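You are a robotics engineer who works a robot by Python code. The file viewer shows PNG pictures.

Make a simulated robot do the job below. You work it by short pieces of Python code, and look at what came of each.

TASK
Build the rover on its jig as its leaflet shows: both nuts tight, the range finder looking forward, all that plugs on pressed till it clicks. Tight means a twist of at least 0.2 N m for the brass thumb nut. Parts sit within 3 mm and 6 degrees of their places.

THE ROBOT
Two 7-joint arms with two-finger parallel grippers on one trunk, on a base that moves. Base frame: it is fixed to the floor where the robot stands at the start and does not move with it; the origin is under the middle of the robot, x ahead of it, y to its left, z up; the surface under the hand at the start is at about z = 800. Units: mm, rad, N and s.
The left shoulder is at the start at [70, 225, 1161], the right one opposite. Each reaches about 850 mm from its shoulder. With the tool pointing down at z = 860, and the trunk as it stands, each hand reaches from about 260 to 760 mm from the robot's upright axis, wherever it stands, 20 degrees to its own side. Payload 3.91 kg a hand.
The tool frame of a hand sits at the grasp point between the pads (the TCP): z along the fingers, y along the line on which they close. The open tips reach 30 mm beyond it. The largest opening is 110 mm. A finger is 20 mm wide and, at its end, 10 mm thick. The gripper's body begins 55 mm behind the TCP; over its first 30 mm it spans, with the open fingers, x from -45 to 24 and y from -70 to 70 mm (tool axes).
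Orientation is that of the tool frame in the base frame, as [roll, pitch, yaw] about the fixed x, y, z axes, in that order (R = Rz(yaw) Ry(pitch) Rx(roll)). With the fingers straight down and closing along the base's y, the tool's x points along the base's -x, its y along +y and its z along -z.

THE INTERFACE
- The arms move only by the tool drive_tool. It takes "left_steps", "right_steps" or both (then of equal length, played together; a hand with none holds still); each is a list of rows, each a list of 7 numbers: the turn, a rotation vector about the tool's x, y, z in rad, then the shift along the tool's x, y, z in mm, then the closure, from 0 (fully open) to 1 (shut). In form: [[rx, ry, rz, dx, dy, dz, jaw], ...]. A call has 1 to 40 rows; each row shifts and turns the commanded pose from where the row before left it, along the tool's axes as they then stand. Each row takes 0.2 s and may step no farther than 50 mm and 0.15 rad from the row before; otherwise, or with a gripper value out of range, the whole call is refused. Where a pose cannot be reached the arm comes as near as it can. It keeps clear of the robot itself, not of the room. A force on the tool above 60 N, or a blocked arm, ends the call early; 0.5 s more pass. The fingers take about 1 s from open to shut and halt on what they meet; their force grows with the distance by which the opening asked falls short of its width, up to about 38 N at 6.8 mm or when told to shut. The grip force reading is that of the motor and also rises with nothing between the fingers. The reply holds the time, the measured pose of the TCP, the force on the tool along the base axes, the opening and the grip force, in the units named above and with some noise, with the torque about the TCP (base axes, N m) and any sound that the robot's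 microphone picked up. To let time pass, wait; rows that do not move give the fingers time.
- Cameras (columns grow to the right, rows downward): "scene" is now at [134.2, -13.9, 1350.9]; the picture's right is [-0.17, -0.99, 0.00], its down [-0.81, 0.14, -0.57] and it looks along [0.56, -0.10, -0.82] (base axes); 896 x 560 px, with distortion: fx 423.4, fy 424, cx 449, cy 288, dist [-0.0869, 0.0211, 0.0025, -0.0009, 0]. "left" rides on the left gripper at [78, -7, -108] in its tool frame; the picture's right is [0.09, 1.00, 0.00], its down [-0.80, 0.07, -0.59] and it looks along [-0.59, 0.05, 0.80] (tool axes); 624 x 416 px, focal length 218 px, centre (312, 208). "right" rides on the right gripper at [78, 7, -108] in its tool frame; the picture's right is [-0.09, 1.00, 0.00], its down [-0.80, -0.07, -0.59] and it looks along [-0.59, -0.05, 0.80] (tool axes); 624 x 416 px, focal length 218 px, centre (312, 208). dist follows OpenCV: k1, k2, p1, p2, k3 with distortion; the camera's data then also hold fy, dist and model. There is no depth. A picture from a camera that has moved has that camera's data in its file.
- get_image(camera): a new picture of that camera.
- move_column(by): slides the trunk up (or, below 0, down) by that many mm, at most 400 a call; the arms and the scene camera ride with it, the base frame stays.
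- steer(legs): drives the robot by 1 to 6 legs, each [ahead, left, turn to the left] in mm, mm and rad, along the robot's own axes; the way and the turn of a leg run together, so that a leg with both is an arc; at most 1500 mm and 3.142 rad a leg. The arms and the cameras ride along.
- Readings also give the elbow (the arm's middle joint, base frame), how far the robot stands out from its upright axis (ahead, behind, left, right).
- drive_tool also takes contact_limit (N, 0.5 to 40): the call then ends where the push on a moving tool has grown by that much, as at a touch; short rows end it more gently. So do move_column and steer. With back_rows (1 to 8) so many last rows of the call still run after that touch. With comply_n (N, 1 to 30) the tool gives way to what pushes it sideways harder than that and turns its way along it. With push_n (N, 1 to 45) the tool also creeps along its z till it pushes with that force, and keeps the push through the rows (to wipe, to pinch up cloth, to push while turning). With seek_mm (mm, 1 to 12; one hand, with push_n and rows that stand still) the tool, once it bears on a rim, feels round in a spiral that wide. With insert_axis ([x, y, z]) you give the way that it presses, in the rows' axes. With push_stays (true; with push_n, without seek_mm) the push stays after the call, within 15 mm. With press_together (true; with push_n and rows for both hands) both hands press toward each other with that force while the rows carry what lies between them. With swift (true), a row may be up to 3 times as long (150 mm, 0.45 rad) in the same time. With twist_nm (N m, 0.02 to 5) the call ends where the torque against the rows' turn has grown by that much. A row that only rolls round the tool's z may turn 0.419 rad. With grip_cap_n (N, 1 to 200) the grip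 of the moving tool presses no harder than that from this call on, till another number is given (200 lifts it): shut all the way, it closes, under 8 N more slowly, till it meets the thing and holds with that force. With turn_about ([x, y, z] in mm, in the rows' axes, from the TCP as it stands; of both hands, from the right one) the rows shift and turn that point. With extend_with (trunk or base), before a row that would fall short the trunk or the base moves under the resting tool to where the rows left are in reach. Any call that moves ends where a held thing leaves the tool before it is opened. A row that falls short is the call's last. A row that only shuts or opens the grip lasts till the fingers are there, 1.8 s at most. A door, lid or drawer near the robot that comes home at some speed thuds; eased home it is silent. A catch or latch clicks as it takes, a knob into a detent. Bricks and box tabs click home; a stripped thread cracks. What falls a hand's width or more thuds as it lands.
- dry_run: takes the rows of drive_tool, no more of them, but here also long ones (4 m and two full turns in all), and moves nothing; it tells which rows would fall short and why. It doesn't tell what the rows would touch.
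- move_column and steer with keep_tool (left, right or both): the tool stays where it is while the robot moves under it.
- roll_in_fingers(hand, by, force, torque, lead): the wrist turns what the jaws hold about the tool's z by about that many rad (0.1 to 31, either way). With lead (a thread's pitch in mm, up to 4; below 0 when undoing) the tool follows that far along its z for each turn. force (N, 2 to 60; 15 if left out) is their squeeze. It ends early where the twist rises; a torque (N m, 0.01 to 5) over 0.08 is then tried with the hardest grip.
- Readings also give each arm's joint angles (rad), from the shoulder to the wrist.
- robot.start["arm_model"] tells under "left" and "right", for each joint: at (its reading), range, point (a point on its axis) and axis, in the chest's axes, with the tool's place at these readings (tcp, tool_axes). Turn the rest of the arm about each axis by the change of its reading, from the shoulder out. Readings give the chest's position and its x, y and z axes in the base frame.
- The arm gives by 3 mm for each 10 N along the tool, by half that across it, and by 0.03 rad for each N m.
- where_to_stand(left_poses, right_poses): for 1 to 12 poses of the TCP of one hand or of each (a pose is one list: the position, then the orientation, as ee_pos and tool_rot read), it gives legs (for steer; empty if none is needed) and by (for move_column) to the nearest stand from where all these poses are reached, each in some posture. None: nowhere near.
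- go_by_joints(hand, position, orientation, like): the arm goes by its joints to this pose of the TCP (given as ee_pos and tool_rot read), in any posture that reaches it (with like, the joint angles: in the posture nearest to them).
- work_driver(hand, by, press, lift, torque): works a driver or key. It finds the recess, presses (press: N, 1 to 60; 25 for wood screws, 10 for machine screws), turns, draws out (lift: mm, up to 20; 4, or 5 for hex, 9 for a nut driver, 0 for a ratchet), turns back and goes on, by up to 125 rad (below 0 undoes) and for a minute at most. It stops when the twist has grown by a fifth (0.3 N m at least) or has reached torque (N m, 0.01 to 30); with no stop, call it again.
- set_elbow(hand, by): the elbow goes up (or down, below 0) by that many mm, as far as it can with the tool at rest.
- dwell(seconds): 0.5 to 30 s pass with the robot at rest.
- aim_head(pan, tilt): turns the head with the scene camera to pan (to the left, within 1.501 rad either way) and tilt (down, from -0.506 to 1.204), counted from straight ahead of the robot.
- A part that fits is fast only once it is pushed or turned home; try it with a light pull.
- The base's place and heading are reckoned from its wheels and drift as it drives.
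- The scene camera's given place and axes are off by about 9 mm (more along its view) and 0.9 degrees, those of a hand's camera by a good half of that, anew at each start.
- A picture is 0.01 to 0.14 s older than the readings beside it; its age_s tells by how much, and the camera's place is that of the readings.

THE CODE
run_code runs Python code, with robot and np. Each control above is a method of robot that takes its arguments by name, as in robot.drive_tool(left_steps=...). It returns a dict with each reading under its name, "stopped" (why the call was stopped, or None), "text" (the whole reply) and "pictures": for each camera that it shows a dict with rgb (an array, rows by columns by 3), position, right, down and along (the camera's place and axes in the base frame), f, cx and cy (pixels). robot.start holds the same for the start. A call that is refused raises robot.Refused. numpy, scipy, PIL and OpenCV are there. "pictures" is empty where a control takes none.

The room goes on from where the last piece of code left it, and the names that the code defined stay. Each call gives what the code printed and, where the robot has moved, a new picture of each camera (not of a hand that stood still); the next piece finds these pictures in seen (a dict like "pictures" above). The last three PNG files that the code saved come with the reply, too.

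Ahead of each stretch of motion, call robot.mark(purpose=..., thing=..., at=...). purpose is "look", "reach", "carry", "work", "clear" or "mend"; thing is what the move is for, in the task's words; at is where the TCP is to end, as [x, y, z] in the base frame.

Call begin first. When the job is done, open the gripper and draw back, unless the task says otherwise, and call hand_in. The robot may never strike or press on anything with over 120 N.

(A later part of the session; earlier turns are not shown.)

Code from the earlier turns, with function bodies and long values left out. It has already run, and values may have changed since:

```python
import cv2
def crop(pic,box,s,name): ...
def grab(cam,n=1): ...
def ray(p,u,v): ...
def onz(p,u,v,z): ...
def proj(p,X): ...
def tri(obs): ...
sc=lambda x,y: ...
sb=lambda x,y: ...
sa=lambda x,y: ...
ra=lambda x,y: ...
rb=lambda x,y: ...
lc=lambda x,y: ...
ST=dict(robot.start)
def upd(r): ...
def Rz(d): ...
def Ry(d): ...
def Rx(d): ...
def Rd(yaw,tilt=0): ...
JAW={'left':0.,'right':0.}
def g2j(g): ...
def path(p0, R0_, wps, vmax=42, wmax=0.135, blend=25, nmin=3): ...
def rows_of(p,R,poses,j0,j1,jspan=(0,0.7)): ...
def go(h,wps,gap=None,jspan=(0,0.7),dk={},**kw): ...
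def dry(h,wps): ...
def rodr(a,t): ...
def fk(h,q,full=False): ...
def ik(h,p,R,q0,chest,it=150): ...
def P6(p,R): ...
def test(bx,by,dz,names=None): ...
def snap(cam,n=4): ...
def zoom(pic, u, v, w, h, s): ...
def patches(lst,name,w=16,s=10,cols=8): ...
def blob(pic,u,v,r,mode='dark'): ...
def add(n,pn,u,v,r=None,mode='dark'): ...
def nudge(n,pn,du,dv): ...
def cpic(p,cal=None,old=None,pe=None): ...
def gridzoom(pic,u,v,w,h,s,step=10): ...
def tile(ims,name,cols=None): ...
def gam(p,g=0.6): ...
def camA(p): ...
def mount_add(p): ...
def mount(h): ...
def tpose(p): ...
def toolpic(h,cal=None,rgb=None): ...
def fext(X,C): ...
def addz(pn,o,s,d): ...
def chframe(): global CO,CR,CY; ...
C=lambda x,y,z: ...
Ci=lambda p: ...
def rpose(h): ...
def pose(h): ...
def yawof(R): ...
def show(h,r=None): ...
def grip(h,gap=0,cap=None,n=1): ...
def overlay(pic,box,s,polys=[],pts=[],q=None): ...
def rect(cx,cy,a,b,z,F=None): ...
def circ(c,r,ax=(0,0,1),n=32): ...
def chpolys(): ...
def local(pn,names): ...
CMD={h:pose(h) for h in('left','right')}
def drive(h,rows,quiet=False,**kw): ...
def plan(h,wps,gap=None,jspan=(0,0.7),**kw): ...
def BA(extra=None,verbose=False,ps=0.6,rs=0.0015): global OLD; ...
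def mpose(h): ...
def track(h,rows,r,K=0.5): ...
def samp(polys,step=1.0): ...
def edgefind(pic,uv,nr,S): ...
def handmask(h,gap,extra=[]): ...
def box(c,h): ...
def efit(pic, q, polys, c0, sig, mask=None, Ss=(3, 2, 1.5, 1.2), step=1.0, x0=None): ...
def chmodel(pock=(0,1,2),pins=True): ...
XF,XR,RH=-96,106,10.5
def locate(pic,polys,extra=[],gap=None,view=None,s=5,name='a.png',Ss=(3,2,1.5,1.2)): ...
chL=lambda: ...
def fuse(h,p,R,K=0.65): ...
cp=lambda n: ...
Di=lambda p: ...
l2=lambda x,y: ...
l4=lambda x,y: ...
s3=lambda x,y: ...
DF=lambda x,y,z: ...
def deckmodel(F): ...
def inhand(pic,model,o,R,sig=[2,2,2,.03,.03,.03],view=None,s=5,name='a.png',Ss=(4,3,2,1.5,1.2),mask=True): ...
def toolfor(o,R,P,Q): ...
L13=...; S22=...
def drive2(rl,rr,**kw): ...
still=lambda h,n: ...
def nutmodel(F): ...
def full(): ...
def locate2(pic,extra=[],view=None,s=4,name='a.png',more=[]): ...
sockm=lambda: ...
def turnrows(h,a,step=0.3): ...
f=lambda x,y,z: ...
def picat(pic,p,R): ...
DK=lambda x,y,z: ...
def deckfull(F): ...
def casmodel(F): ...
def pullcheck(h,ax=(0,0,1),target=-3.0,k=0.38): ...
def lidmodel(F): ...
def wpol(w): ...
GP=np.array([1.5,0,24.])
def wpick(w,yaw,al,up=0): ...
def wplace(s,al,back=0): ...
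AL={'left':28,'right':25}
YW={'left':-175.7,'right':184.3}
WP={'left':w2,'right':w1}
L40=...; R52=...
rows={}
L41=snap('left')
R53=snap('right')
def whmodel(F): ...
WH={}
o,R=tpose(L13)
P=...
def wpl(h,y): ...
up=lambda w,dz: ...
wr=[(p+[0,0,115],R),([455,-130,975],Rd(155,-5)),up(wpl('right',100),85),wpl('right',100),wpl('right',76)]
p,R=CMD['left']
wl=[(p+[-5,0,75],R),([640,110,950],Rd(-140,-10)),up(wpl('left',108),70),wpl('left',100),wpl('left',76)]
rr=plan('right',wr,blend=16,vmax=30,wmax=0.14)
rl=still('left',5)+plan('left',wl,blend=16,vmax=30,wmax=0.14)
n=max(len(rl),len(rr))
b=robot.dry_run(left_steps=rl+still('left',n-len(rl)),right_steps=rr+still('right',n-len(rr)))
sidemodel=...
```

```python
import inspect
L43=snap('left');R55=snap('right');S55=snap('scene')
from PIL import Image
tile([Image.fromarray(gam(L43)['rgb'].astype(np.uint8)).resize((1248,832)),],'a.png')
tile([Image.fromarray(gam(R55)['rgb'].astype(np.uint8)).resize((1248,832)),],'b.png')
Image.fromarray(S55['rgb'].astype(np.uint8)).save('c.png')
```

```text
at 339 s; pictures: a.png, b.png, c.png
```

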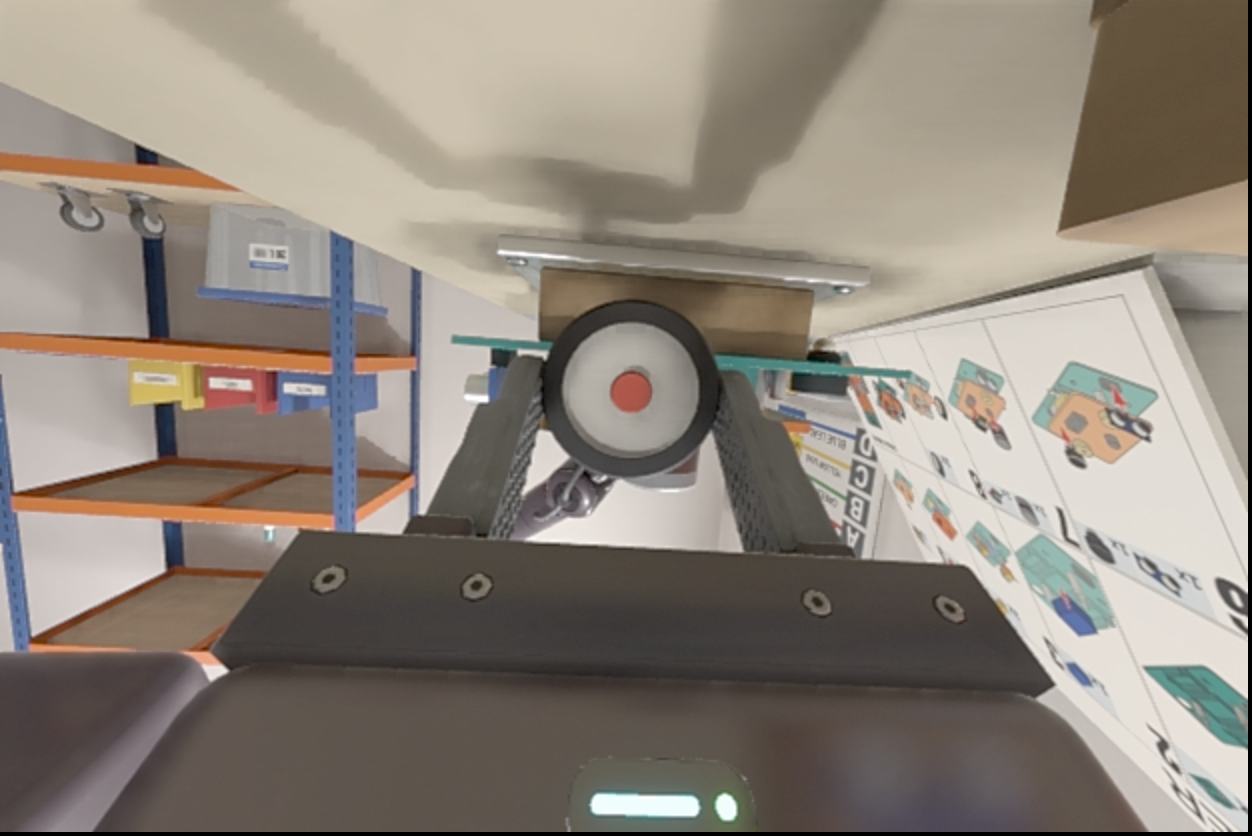

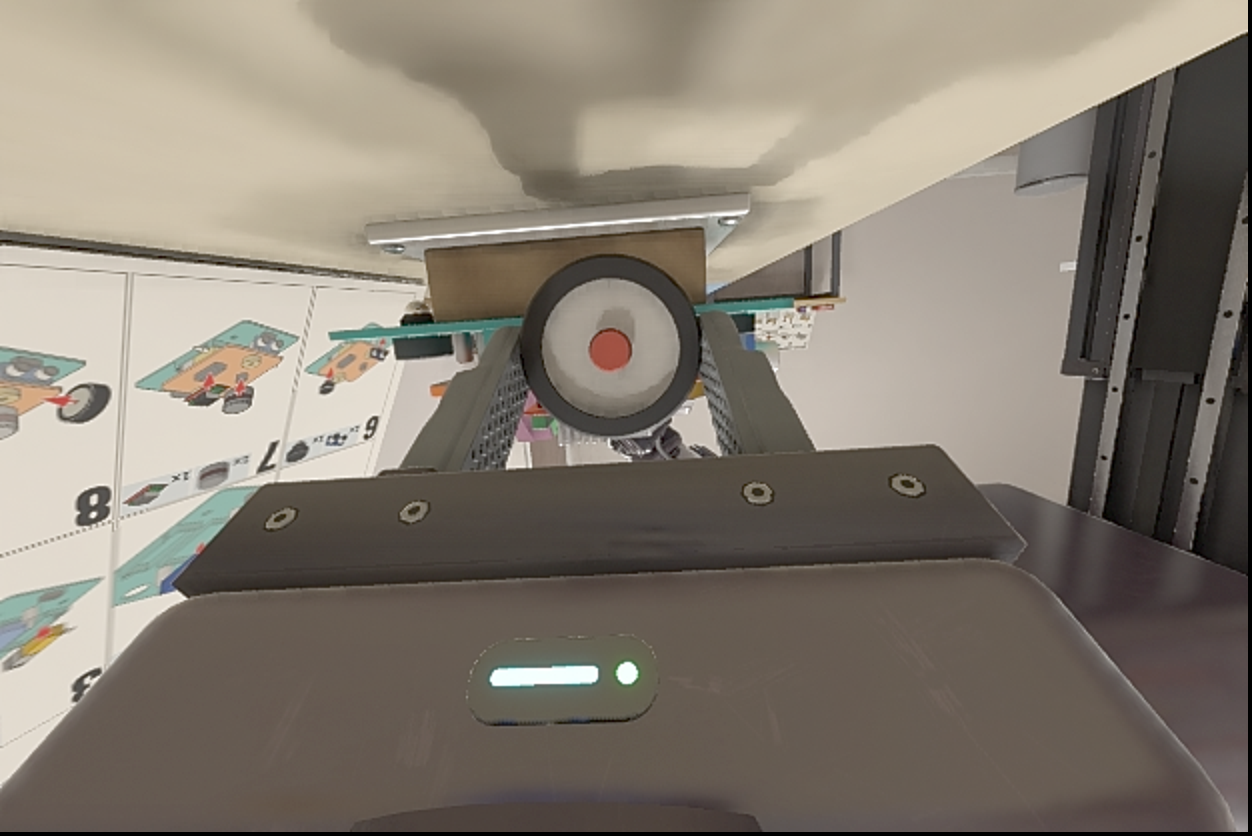

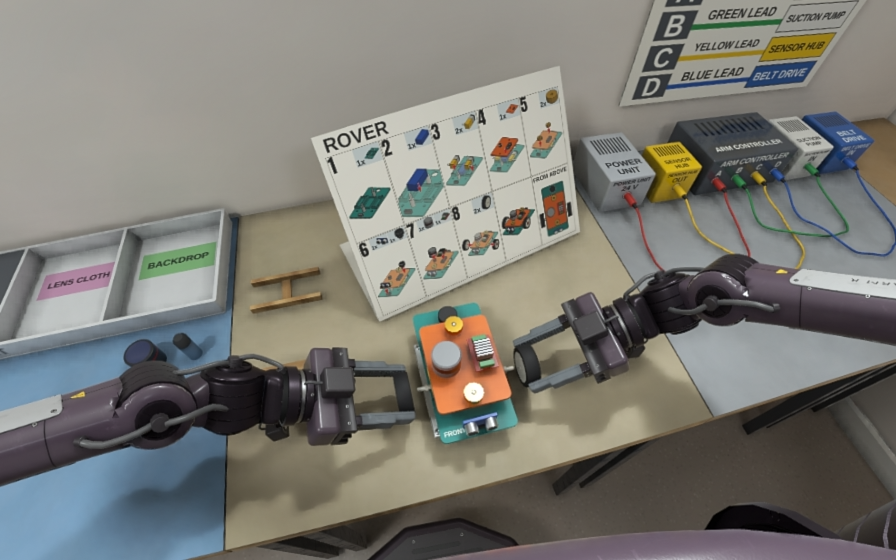

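```python
LOC={}
for h,pic,s,nm,vw in (('left',L43,1,'a.png',(215,130,250,130)),('right',R55,-1,'b.png',(155,110,250,130))):
    o,Rw=WH[h]
    wm=[o+Rw@np.array([31*np.cos(a),31*np.sin(a),z]) for a in np.linspace(0,6.283,24) for z in(0,-20)]
    LOC[h]=locate(pic,sidemodel(s),[wm],view=vw,s=5,name=nm)
    for nme,(p,R) in (('loc',LOC[h]),('cmd',CMD[h]),('meas',mpose(h))):
        inner=p+R@(o-20*Rw[:,2]);ax=CR.T@(R@(-Rw[:,2]))
        print(h,nme,'inner',Ci(inner).round(2),'axis',ax.round(4))
```

```text
locate: corr [-1.71 -0.52 -0.87] [ 4.4 -1.9 -2. ] n 382 med 0.33 tcp in chassis [-22.33 112.07 867.69] yaw rel -90.38 z [ 0.06  -0.878 -0.474] CMD [-19.99 110.08 867.9 ]
left loc inner [-22.58  78.01 853.93] axis [-0.008 -1.    -0.007]
left cmd inner [-20.07  75.97 854.28] axis [-0.003 -1.    -0.002]
left meas inner [-20.17  77.62 854.61] axis [-0.006 -1.    -0.004]
locate: corr [-1.27 -0.68 -0.39] [3.9 0.6 1.1] n 357 med 0.32 tcp in chassis [ -21.86 -110.27  865.  ] yaw rel 89.85 z [-0.064  0.905 -0.42 ] CMD [ -20.23 -108.96  866.12]
right loc inner [-21.65 -76.6  852.96] axis [ 0.003  1.    -0.   ]
right cmd inner [-20.08 -75.32 853.97] axis [ 0.002  1.    -0.003]
right meas inner [-20.19 -75.84 853.68] axis [ 0.004  1.    -0.004]
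at 339 s; pictures: a.png, b.png
```

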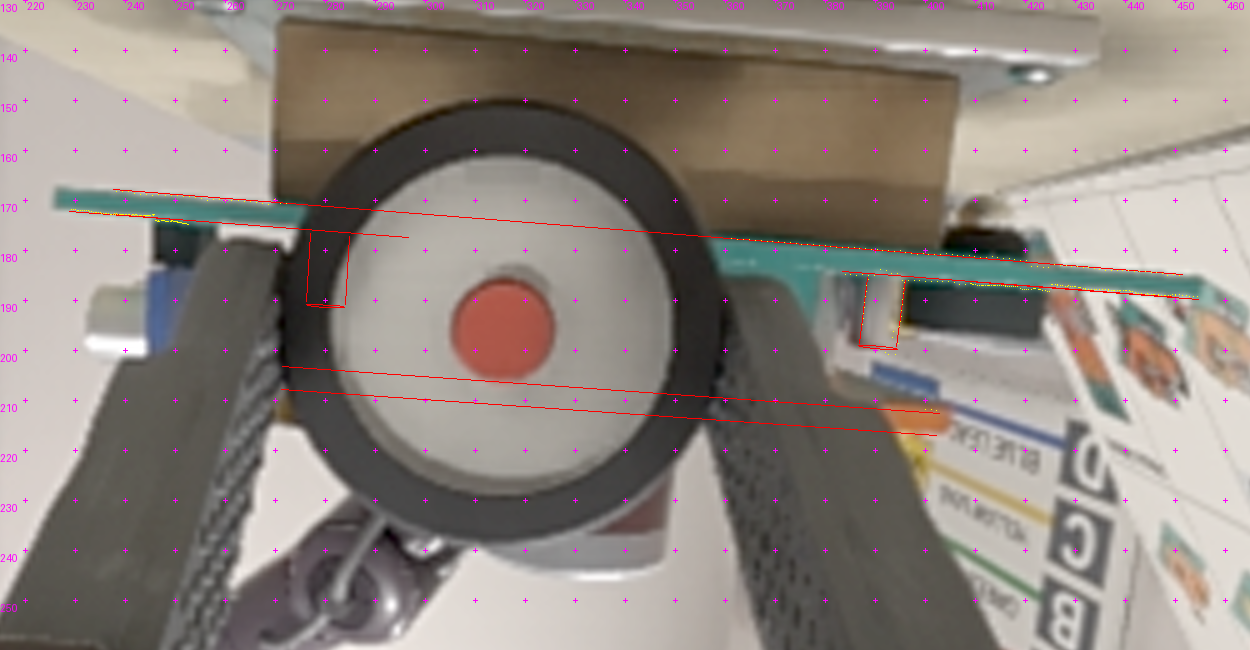

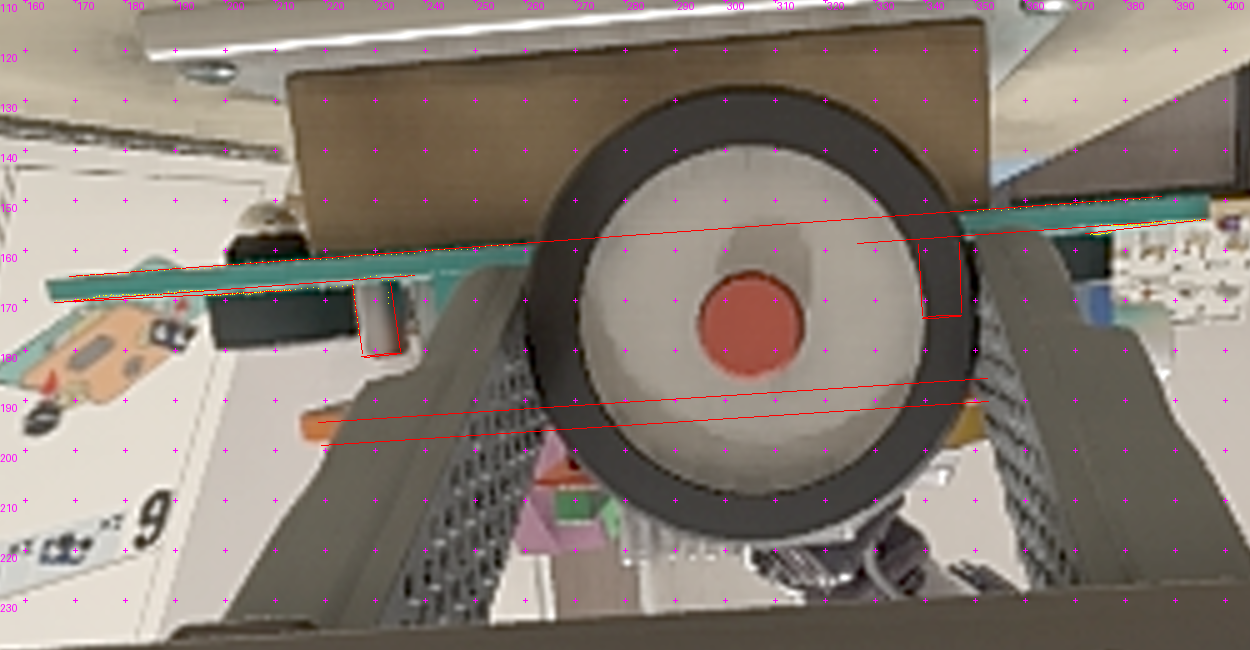

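```python
print(XF,XR)
def rr(x0,x1,hy,r,z,F=C):
    P=[]
    for cx,cy,a0 in((x1-r,hy-r,0),(x0+r,hy-r,90),(x0+r,-hy+r,180),(x1-r,-hy+r,270)):
        P+=[F(cx+r*np.cos(np.radians(a)),cy+r*np.sin(np.radians(a)),z) for a in np.linspace(a0,a0+90,10)]
    return P+[P[0]]
ims=[]
for h,pic,s,vs in (('left',L43,1,[(218,160,50,45),(380,175,50,45),(425,165,50,45)]),('right',R55,-1,[(155,150,50,45),(205,158,50,45),(355,140,50,45)])):
    for vw in vs:
        ims.append(overlay(gam(pic),vw,10,[rr(XF,XR,53,8,839.3),rr(XF,XR,53,8,843.3)]+sidemodel(s)[7:]))
W=Image.new('RGB',(1500,900))
for i,m in enumerate(ims): W.paste(m,((i%3)*500,(i//3)*450))
W.save('a.png')
gridzoom(gam(S55),380,310,180,130,8).save('b.png')
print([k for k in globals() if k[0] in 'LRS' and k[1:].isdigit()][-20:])
```

```text
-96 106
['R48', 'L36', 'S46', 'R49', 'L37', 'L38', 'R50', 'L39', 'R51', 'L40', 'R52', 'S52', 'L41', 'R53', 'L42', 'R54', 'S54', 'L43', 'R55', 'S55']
at 339 s; pictures: a.png, b.png
```

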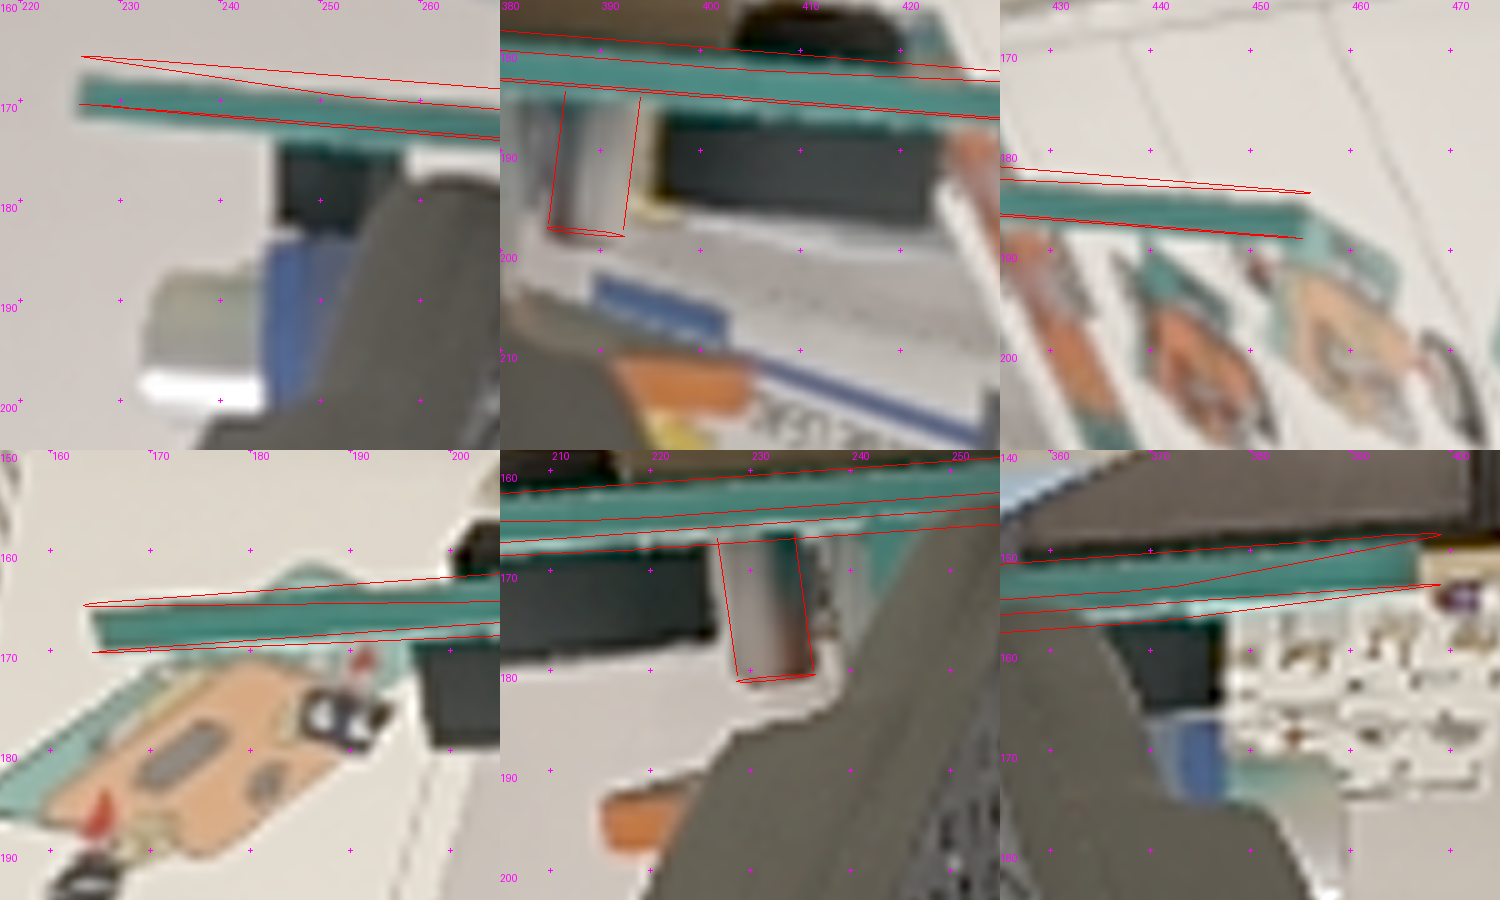

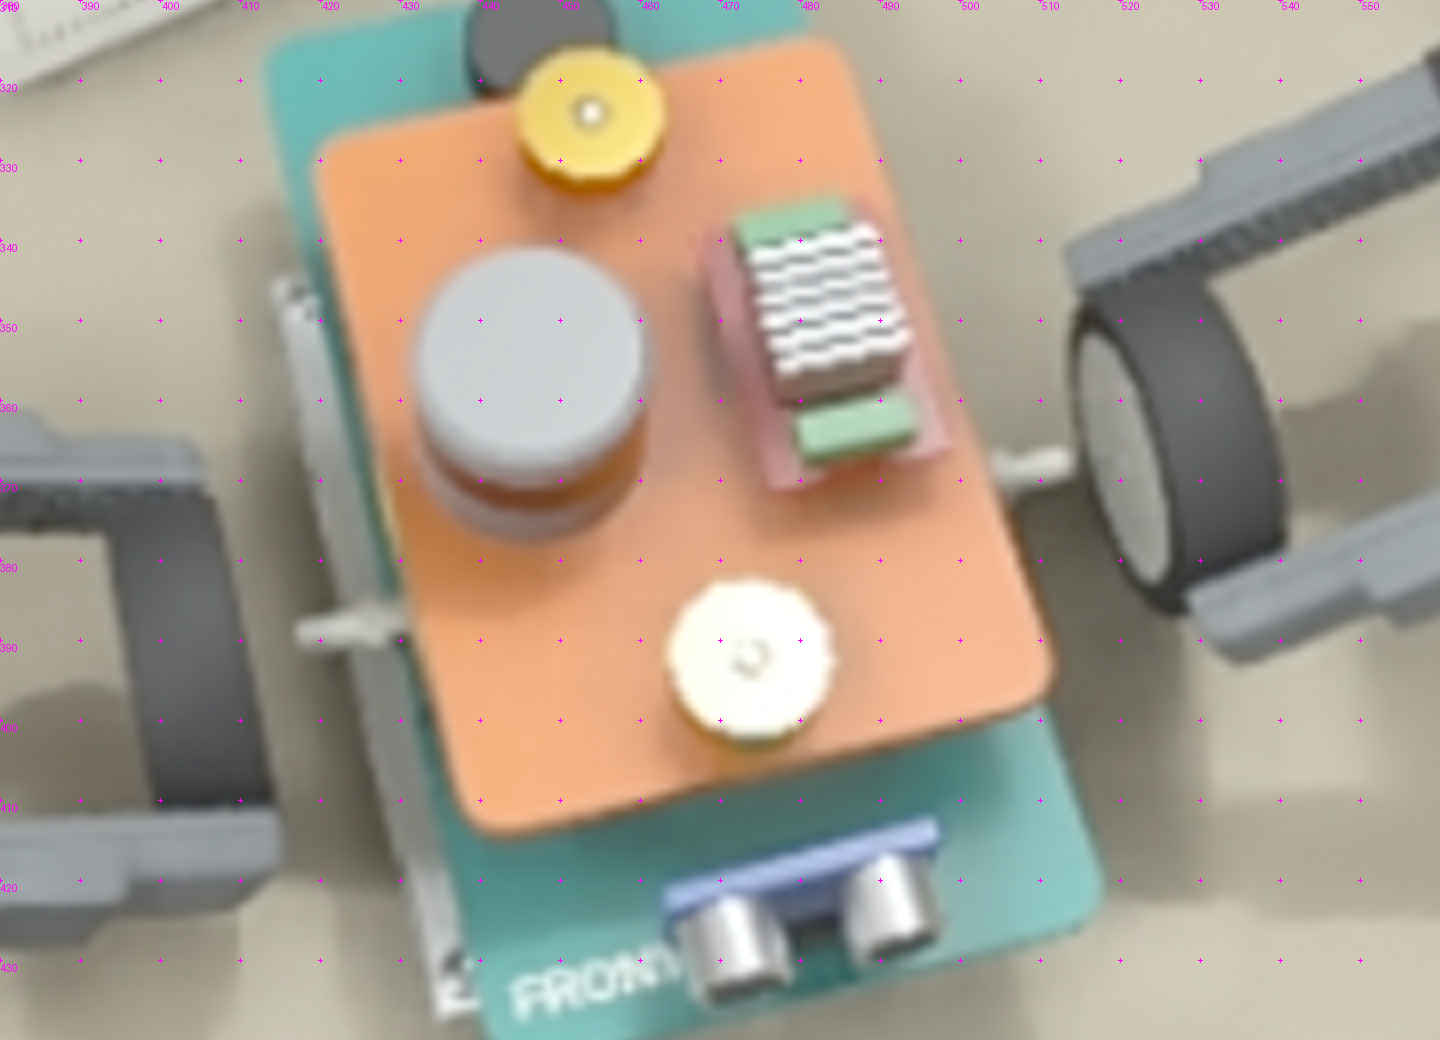

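```python
AX={h:-WH[h][1][:,2] for h in WH}
EST={'left':np.array([-20.9,77.6,853.5]),'right':np.array([-21.0,-76.3,853.3])}
RW={}
for h,s in(('left',1),('right',-1)):
    R=mpose(h)[1];CMD[h]=mpose(h)
    ys=[74.5,72,70,68.5,67,65.5,64,62.5,61,60,59,58,57.2,56.5,55.8]
    P=[EST[h]]+[np.array([-20,s*y,854.3]) for y in ys];P[1][[0,2]]=(P[0][[0,2]]*0.4+P[1][[0,2]]*0.6)
    RW[h]=[[0,0,0,*(R.T@CR@(b-a)).tolist(),1] for a,b in zip(P[:-1],P[1:])]
robot.mark(purpose='work',thing='wheels',at=wpl('left',57.5)[0].round().tolist())
r=drive2(RW['left'],RW['right'],contact_limit=7)
def winfo():
    for h in WH:
        o,Rw=WH[h];p,R=mpose(h);print(h,'inner',Ci(p+R@(o-20*Rw[:,2])).round(2),'axis',(CR.T@R@AX[h]).round(4),'F',(CR.T@np.array(ST[h+'_wrist_force'])).round(1))
winfo();print(r.get('heard'))
```

```text
left t 342.4 p [458.8 -65.  870.1] read-p [ 1.7 -0.7 -2.6] yaw -85.9 z [ 0.062 -0.879 -0.473] F [-0.9, 2.3, -0.2] T [0.07, 0.0, 0.02] gap 57.9 gf 38.3 q [ 1.08  1.01 -1.8   2.07 -0.22  0.16  0.85]
right t 342.4 p [ 473.2 -243.3  867.1] read-p [-0.6  0.5 -0.7] yaw 94.0 z [-0.061  0.904 -0.424] F [1.0, -1.5, 0.8] T [0.02, -0.02, -0.08] gap 58.1 gf 38.8 q [ 1.34  1.3  -2.04  1.88 -0.36  0.75  0.6 ]
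  | heard: snap
left inner [-19.59  56.19 855.07] axis [-0.005 -1.    -0.006] F [-0.7  2.4 -0.2]
right inner [-19.17 -54.3  854.61] axis [ 0.005  1.    -0.004] F [ 0.9 -1.6  0.8]
snap
at 342 s; pictures: scene, right, left
```

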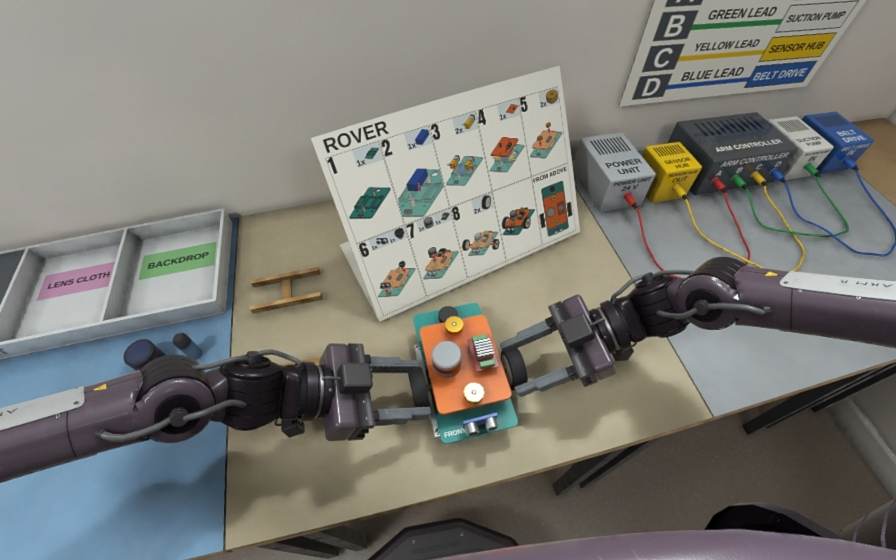

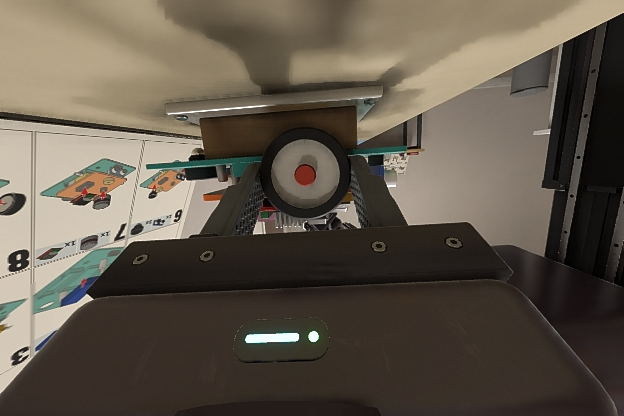

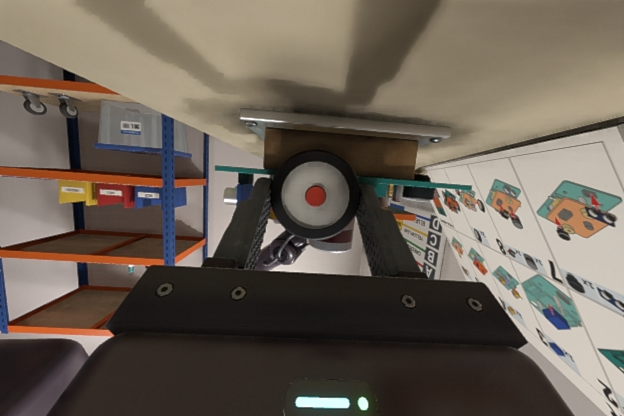

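```python
print([l for l in r['text'].split('\n') if 'heard' in l or 'snap' in l])
robot.mark(purpose='work',thing='wheels',at=wpl('left',55)[0].round().tolist())
rows=lambda h,ds:[[0,0,0,*(AX[h]*d).tolist(),1] for d in ds]
ds=[0.8,0.8,0.6,0.5,0,0]
r=drive2(rows('left',ds),rows('right',ds),contact_limit=12)
winfo();print(r.get('heard'))
```

```text
['heard: snap']
left t 343.7 p [459.5 -66.7 868.1] read-p [ 1.1  0.5 -0.4] yaw -85.8 z [ 0.062 -0.878 -0.474] F [-1.6, 6.3, -0.2] T [0.13, 0.02, 0.08] gap 57.9 gf 37.5 q [ 1.08  1.01 -1.8   2.07 -0.22  0.15  0.85]
right t 343.7 p [ 473.1 -243.9  867.5] read-p [-0.9  0.9  0. ] yaw 93.9 z [-0.059  0.904 -0.424] F [1.6, -4.9, 1.8] T [0.06, -0.02, -0.09] gap 58.1 gf 37.7 q [ 1.34  1.3  -2.04  1.88 -0.36  0.75  0.6 ]
  | left_mean force: [-1.67, 5.77, -0.23]
  | right_mean force: [1.32, -4.47, 2.03]
  | heard: snap
left inner [-19.23  55.09 854.11] axis [-0.002 -1.    -0.007] F [-1.1  6.4 -0.2]
right inner [-19.39 -54.68 855.32] axis [ 0.007  1.    -0.004] F [ 1.2 -5.   1.8]
snap
at 344 s; pictures: scene
```

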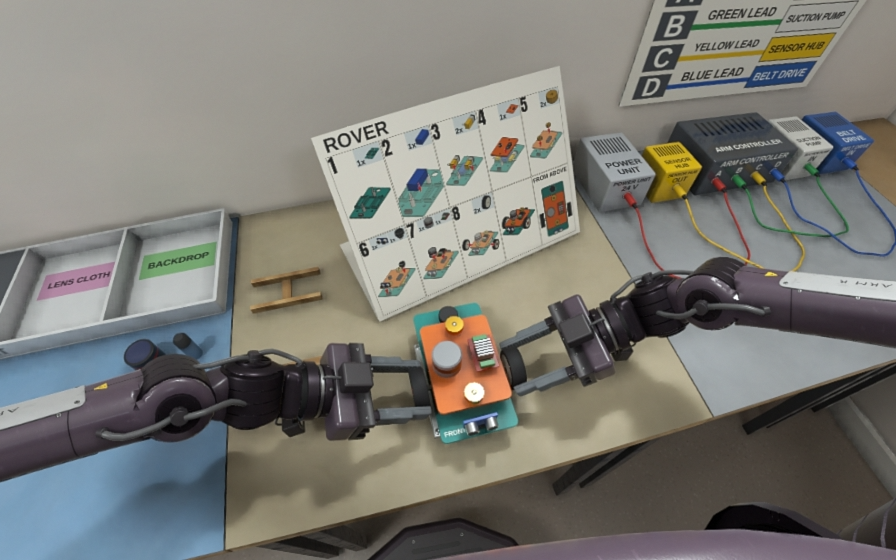

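```python
robot.mark(purpose='work',thing='wheels',at=wpl('left',57)[0].round().tolist())
ds=[-1.8,-1.3,-0.6,0,0,0]
r=drive2(rows('left',ds),rows('right',ds))
winfo();print(r.get('heard'))
```

```text
left t 345.0 p [459.1 -66.4 867.9] read-p [ 1.6  0.4 -0. ] yaw -85.8 z [ 0.063 -0.879 -0.473] F [-1.2, 1.1, -0.7] T [0.08, 0.03, 0.06] gap 57.9 gf 38.4 q [ 1.08  1.01 -1.8   2.07 -0.22  0.16  0.85]
right t 345.0 p [ 472.8 -244.3  867.6] read-p [0.5 0.2 0.2] yaw 93.9 z [-0.061  0.905 -0.422] F [1.3, 1.6, 2.5] T [0.14, 0.04, -0.05] gap 58.1 gf 38.4 q [ 1.34  1.3  -2.04  1.88 -0.36  0.76  0.6 ]
  | left_mean force: [-0.6, 1.01, -1.2]
  | right_mean force: [1.37, 1.11, 1.64]
left inner [-19.34  55.33 854.19] axis [-0.003 -1.    -0.005] F [-1.1  1.2 -0.7]
right inner [-19.11 -55.4  855.66] axis [ 0.006  1.    -0.001] F [1.4 1.5 2.5]
None
at 345 s; pictures: scene
```

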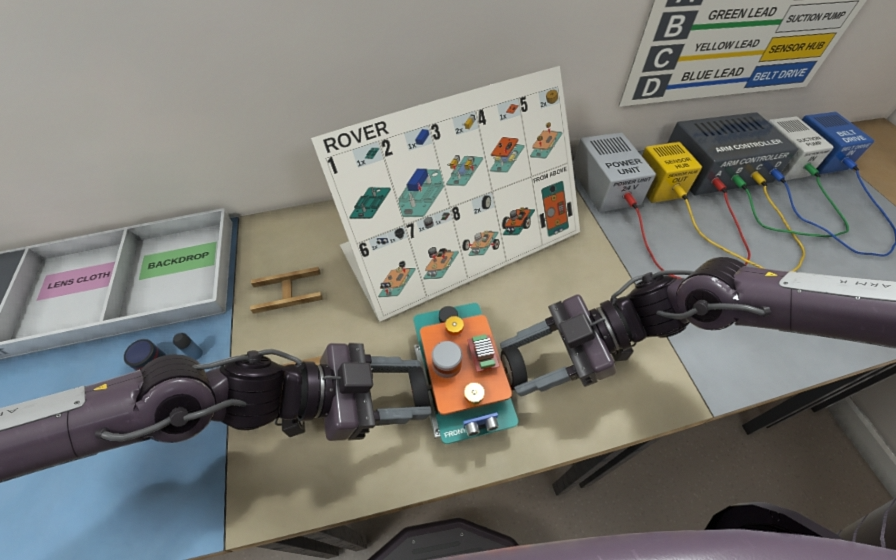

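```python
r=drive2(rows('left',[-1.8,-1.2,0,0,0]),rows('right',[-1.2,-0.7,0,0,0]))
winfo();print(r.get('heard'))
```

```text
left t 346.1 p [459.1 -64.5 868.7] read-p [0.8 0.2 0.7] yaw -86.0 z [ 0.06  -0.88  -0.472] F [0.1, -5.7, -3.1] T [0.0, 0.0, 0.03] gap 57.9 gf 37.9 q [ 1.08  1.02 -1.8   2.07 -0.22  0.16  0.84]
right t 346.1 p [ 472.  -244.7  867.4] read-p [1.  0.2 0.2] yaw 94.1 z [-0.063  0.907 -0.416] F [0.9, 4.5, 2.6] T [0.17, -0.01, -0.08] gap 58.1 gf 38.1 q [ 1.34  1.3  -2.04  1.88 -0.35  0.76  0.6 ]
  | left_mean force: [0.38, -5.23, -2.83]
  | right_mean force: [0.42, 4.13, 1.73]
left inner [-19.75  57.17 855.41] axis [-0.006 -1.    -0.003] F [-0.3 -5.7 -3.1]
right inner [-19.74 -55.7  855.57] axis [0.004 1.    0.003] F [1.2 4.4 2.6]
None
at 346 s; pictures: scene
```

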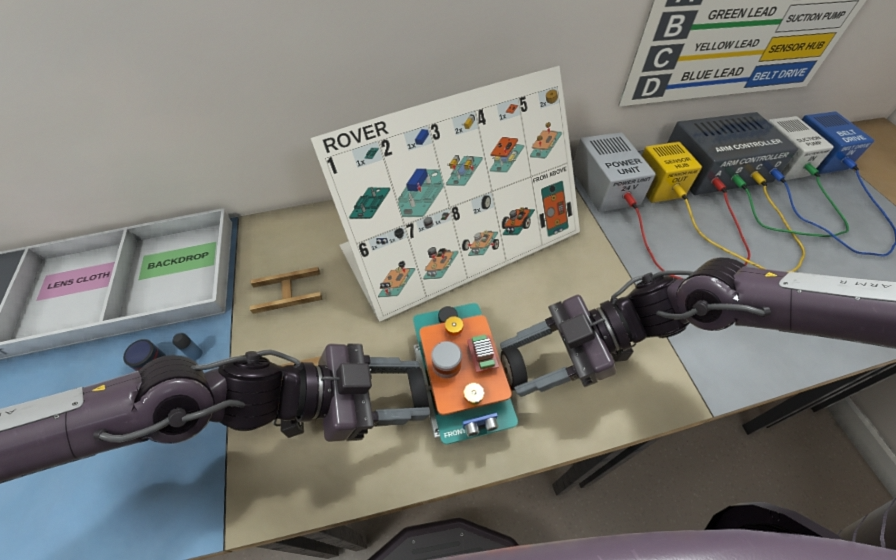

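```python
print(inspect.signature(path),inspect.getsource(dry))
END={};RW={}
for h,s in(('left',1),('right',-1)):
    p,R=mpose(h);CMD[h]=(p,R);out=CR@np.array([0,s,0.])
    END[h]=p+out*130+np.array([-10,0,100])
    j0=JAW[h];JAW[h]=g2j(74)
    RW[h]=plan(h,[(p+out*35+np.array([0,0,22]),R),(END[h],R)]);JAW[h]=j0
    ease=AX[h]*(2.0 if s>0 else 1.8)+R.T@np.array([0,0,-0.5 if s>0 else 0])
    RW[h]=[[0,0,0,*(ease*0.6).tolist(),1],[0,0,0,*(ease*0.4).tolist(),1],[0,0,0,0,0,0,g2j(74)]]+RW[h]
n=max(len(w) for w in RW.values())
for h in RW: RW[h]+= [[0,0,0,0,0,0,g2j(74)]]*(n-len(RW[h]))
d=robot.dry_run(left_steps=RW['left'],right_steps=RW['right']);print(n,d['text'][:600])
```

```text
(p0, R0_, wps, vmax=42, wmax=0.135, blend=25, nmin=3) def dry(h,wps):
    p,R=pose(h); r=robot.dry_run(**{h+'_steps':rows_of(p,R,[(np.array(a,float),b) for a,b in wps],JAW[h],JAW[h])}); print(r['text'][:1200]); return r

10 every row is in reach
at 346 s; pictures: scene
```

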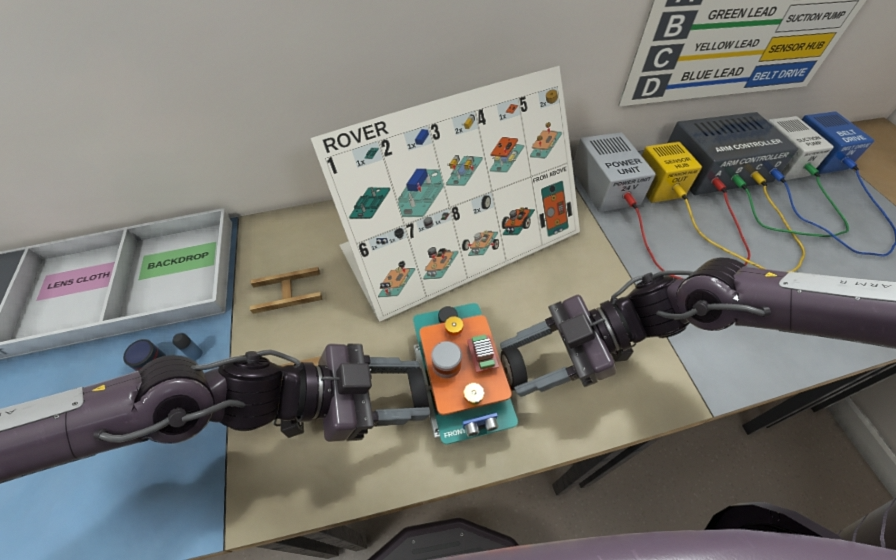

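```python
robot.mark(purpose='clear',thing='wheels',at=END['left'].round().tolist())
r=drive2(RW['left'][:3],RW['right'][:3])
if min(ST['left_finger_gap'],ST['right_finger_gap'])>68:
    L44=snap('left');R56=snap('right')
    r=drive2(RW['left'][3:],RW['right'][3:])
L45=snap('left');R57=snap('right');S57=snap('scene')
gridzoom(S57,380,295,180,160,6).save('a.png')
```

```text
left t 347.3 p [459.7 -64.3 869.6] read-p [0.4 0.3 0.5] yaw -85.9 z [ 0.061 -0.881 -0.469] F [0.1, 0.2, -0.4] T [-0.02, 0.0, 0.03] gap 73.9 gf 0.1 q [ 1.07  1.02 -1.8   2.07 -0.22  0.16  0.84]
right t 347.3 p [ 471.7 -245.4  866.7] read-p [ 0.7  0.8 -1.7] yaw 94.1 z [-0.064  0.903 -0.424] F [-0.5, 0.5, -0.2] T [0.03, -0.02, 0.01] gap 73.7 gf 0.1 q [ 1.34  1.3  -2.04  1.88 -0.36  0.75  0.6 ]
left t 349.0 p [438.8  64.9 970.9] read-p [ 1.4  0.4 -1.3] yaw -86.0 z [ 0.06  -0.882 -0.468] F [-0.3, -0.2, 0.3] T [-0.03, 0.04, -0.02] gap 73.9 gf 0.1 q [ 1.23  1.58 -1.66  2.31 -0.48  0.51  0.85]
right t 349.0 p [ 474.1 -372.8  968.9] read-p [ 0.2  0.2 -1.3] yaw 94.0 z [-0.063  0.903 -0.426] F [-0.3, 0.5, -0.7] T [-0.04, 0.01, 0.02] gap 73.7 gf 0.0 q [ 1.58  1.57 -1.88  1.79 -1.    1.04  0.3 ]
at 349 s; pictures: scene, right, left, a.png
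```

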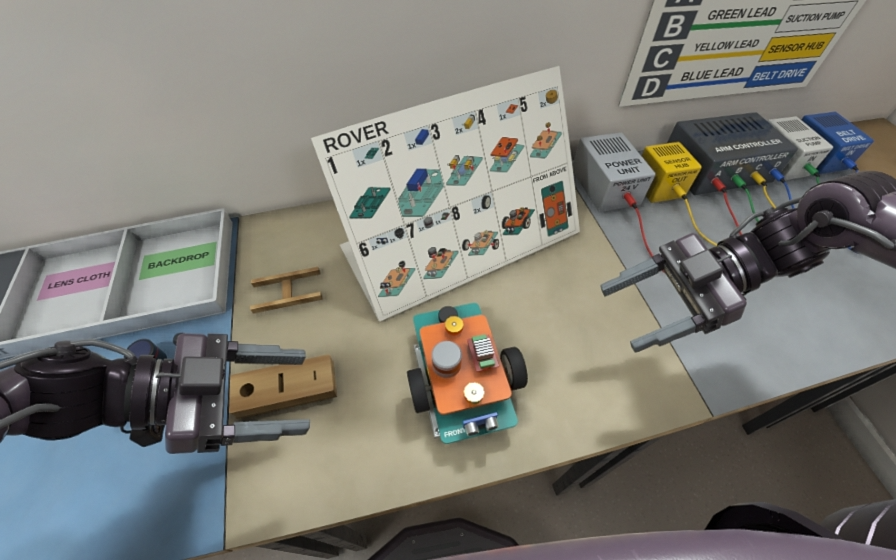

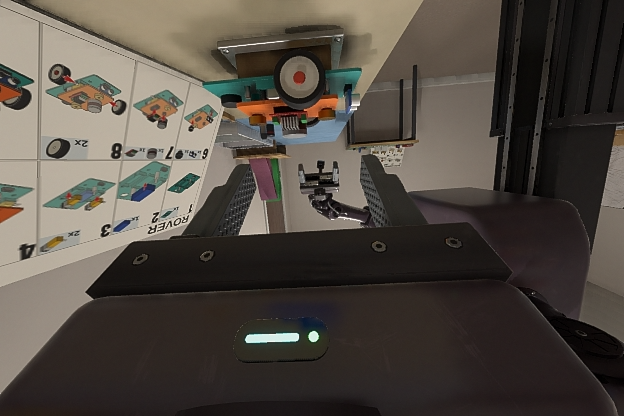

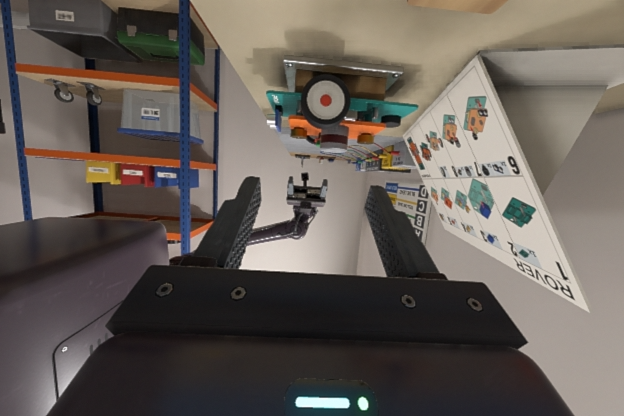

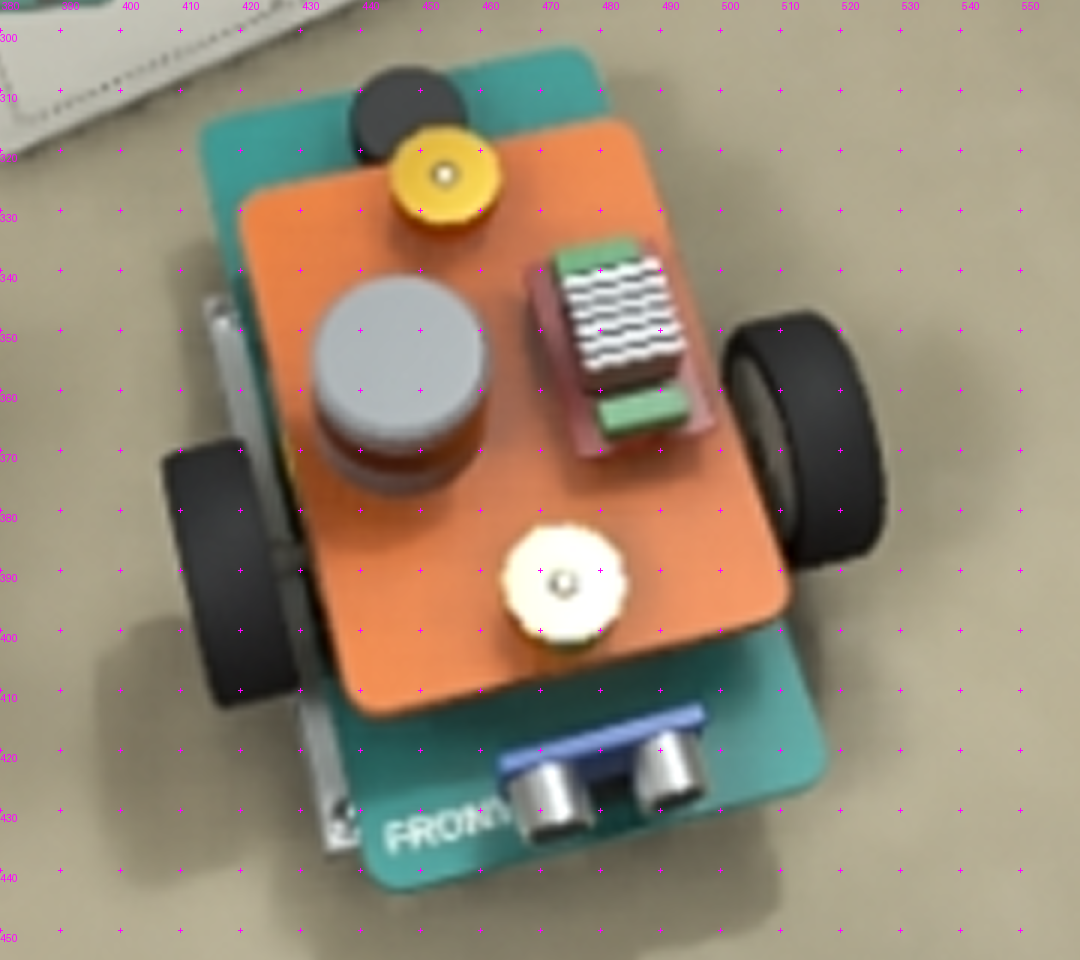

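```python
def crop(pic,b,s,rot=0):
    u,v,w,h=b;im=Image.fromarray(gam(pic)['rgb'].astype(np.uint8)).crop((u,v,u+w,v+h)).resize((w*s,h*s),Image.LANCZOS);return im.rotate(rot) if rot else im
W=Image.new('RGB',(1400,1050))
W.paste(crop(L45,(255,45,175,120),4,180),(0,0));W.paste(crop(R57,(195,25,175,120),4,180),(700,0))
W.paste(crop(L44,(205,100,280,160),5,180).resize((700,400)),(0,500));W.paste(crop(R56,(140,80,280,160),5,180).resize((700,400)),(700,500))
W.save('a.png')
Image.fromarray(S57['rgb'].astype(np.uint8)).crop((305,60,590,325)).resize((1425,1325),Image.LANCZOS).save('b.png')
wl=[[C(-20+30*np.cos(a),s*y,854.3+30*np.sin(a)) for a in np.linspace(0,6.283,40)] for s in(1,-1) for y in(57.5,77.5)]
overlay(gam(S57),(380,295,180,160),6,wl+[rr(XF,XR,53,8,843.3)]).save('c.png')
# has the rover shifted on the jig since before the wheels?
g=lambda p:cv2.cvtColor(p['rgb'].astype(np.float32),cv2.COLOR_RGB2GRAY)[300:440,432:497]
print(cv2.phaseCorrelate(g(S55),g(S57)))
```

```text
((0.0953627477752903, 0.011122498380927937), 0.9772302756706873)
at 349 s; pictures: a.png, b.png, c.png
```

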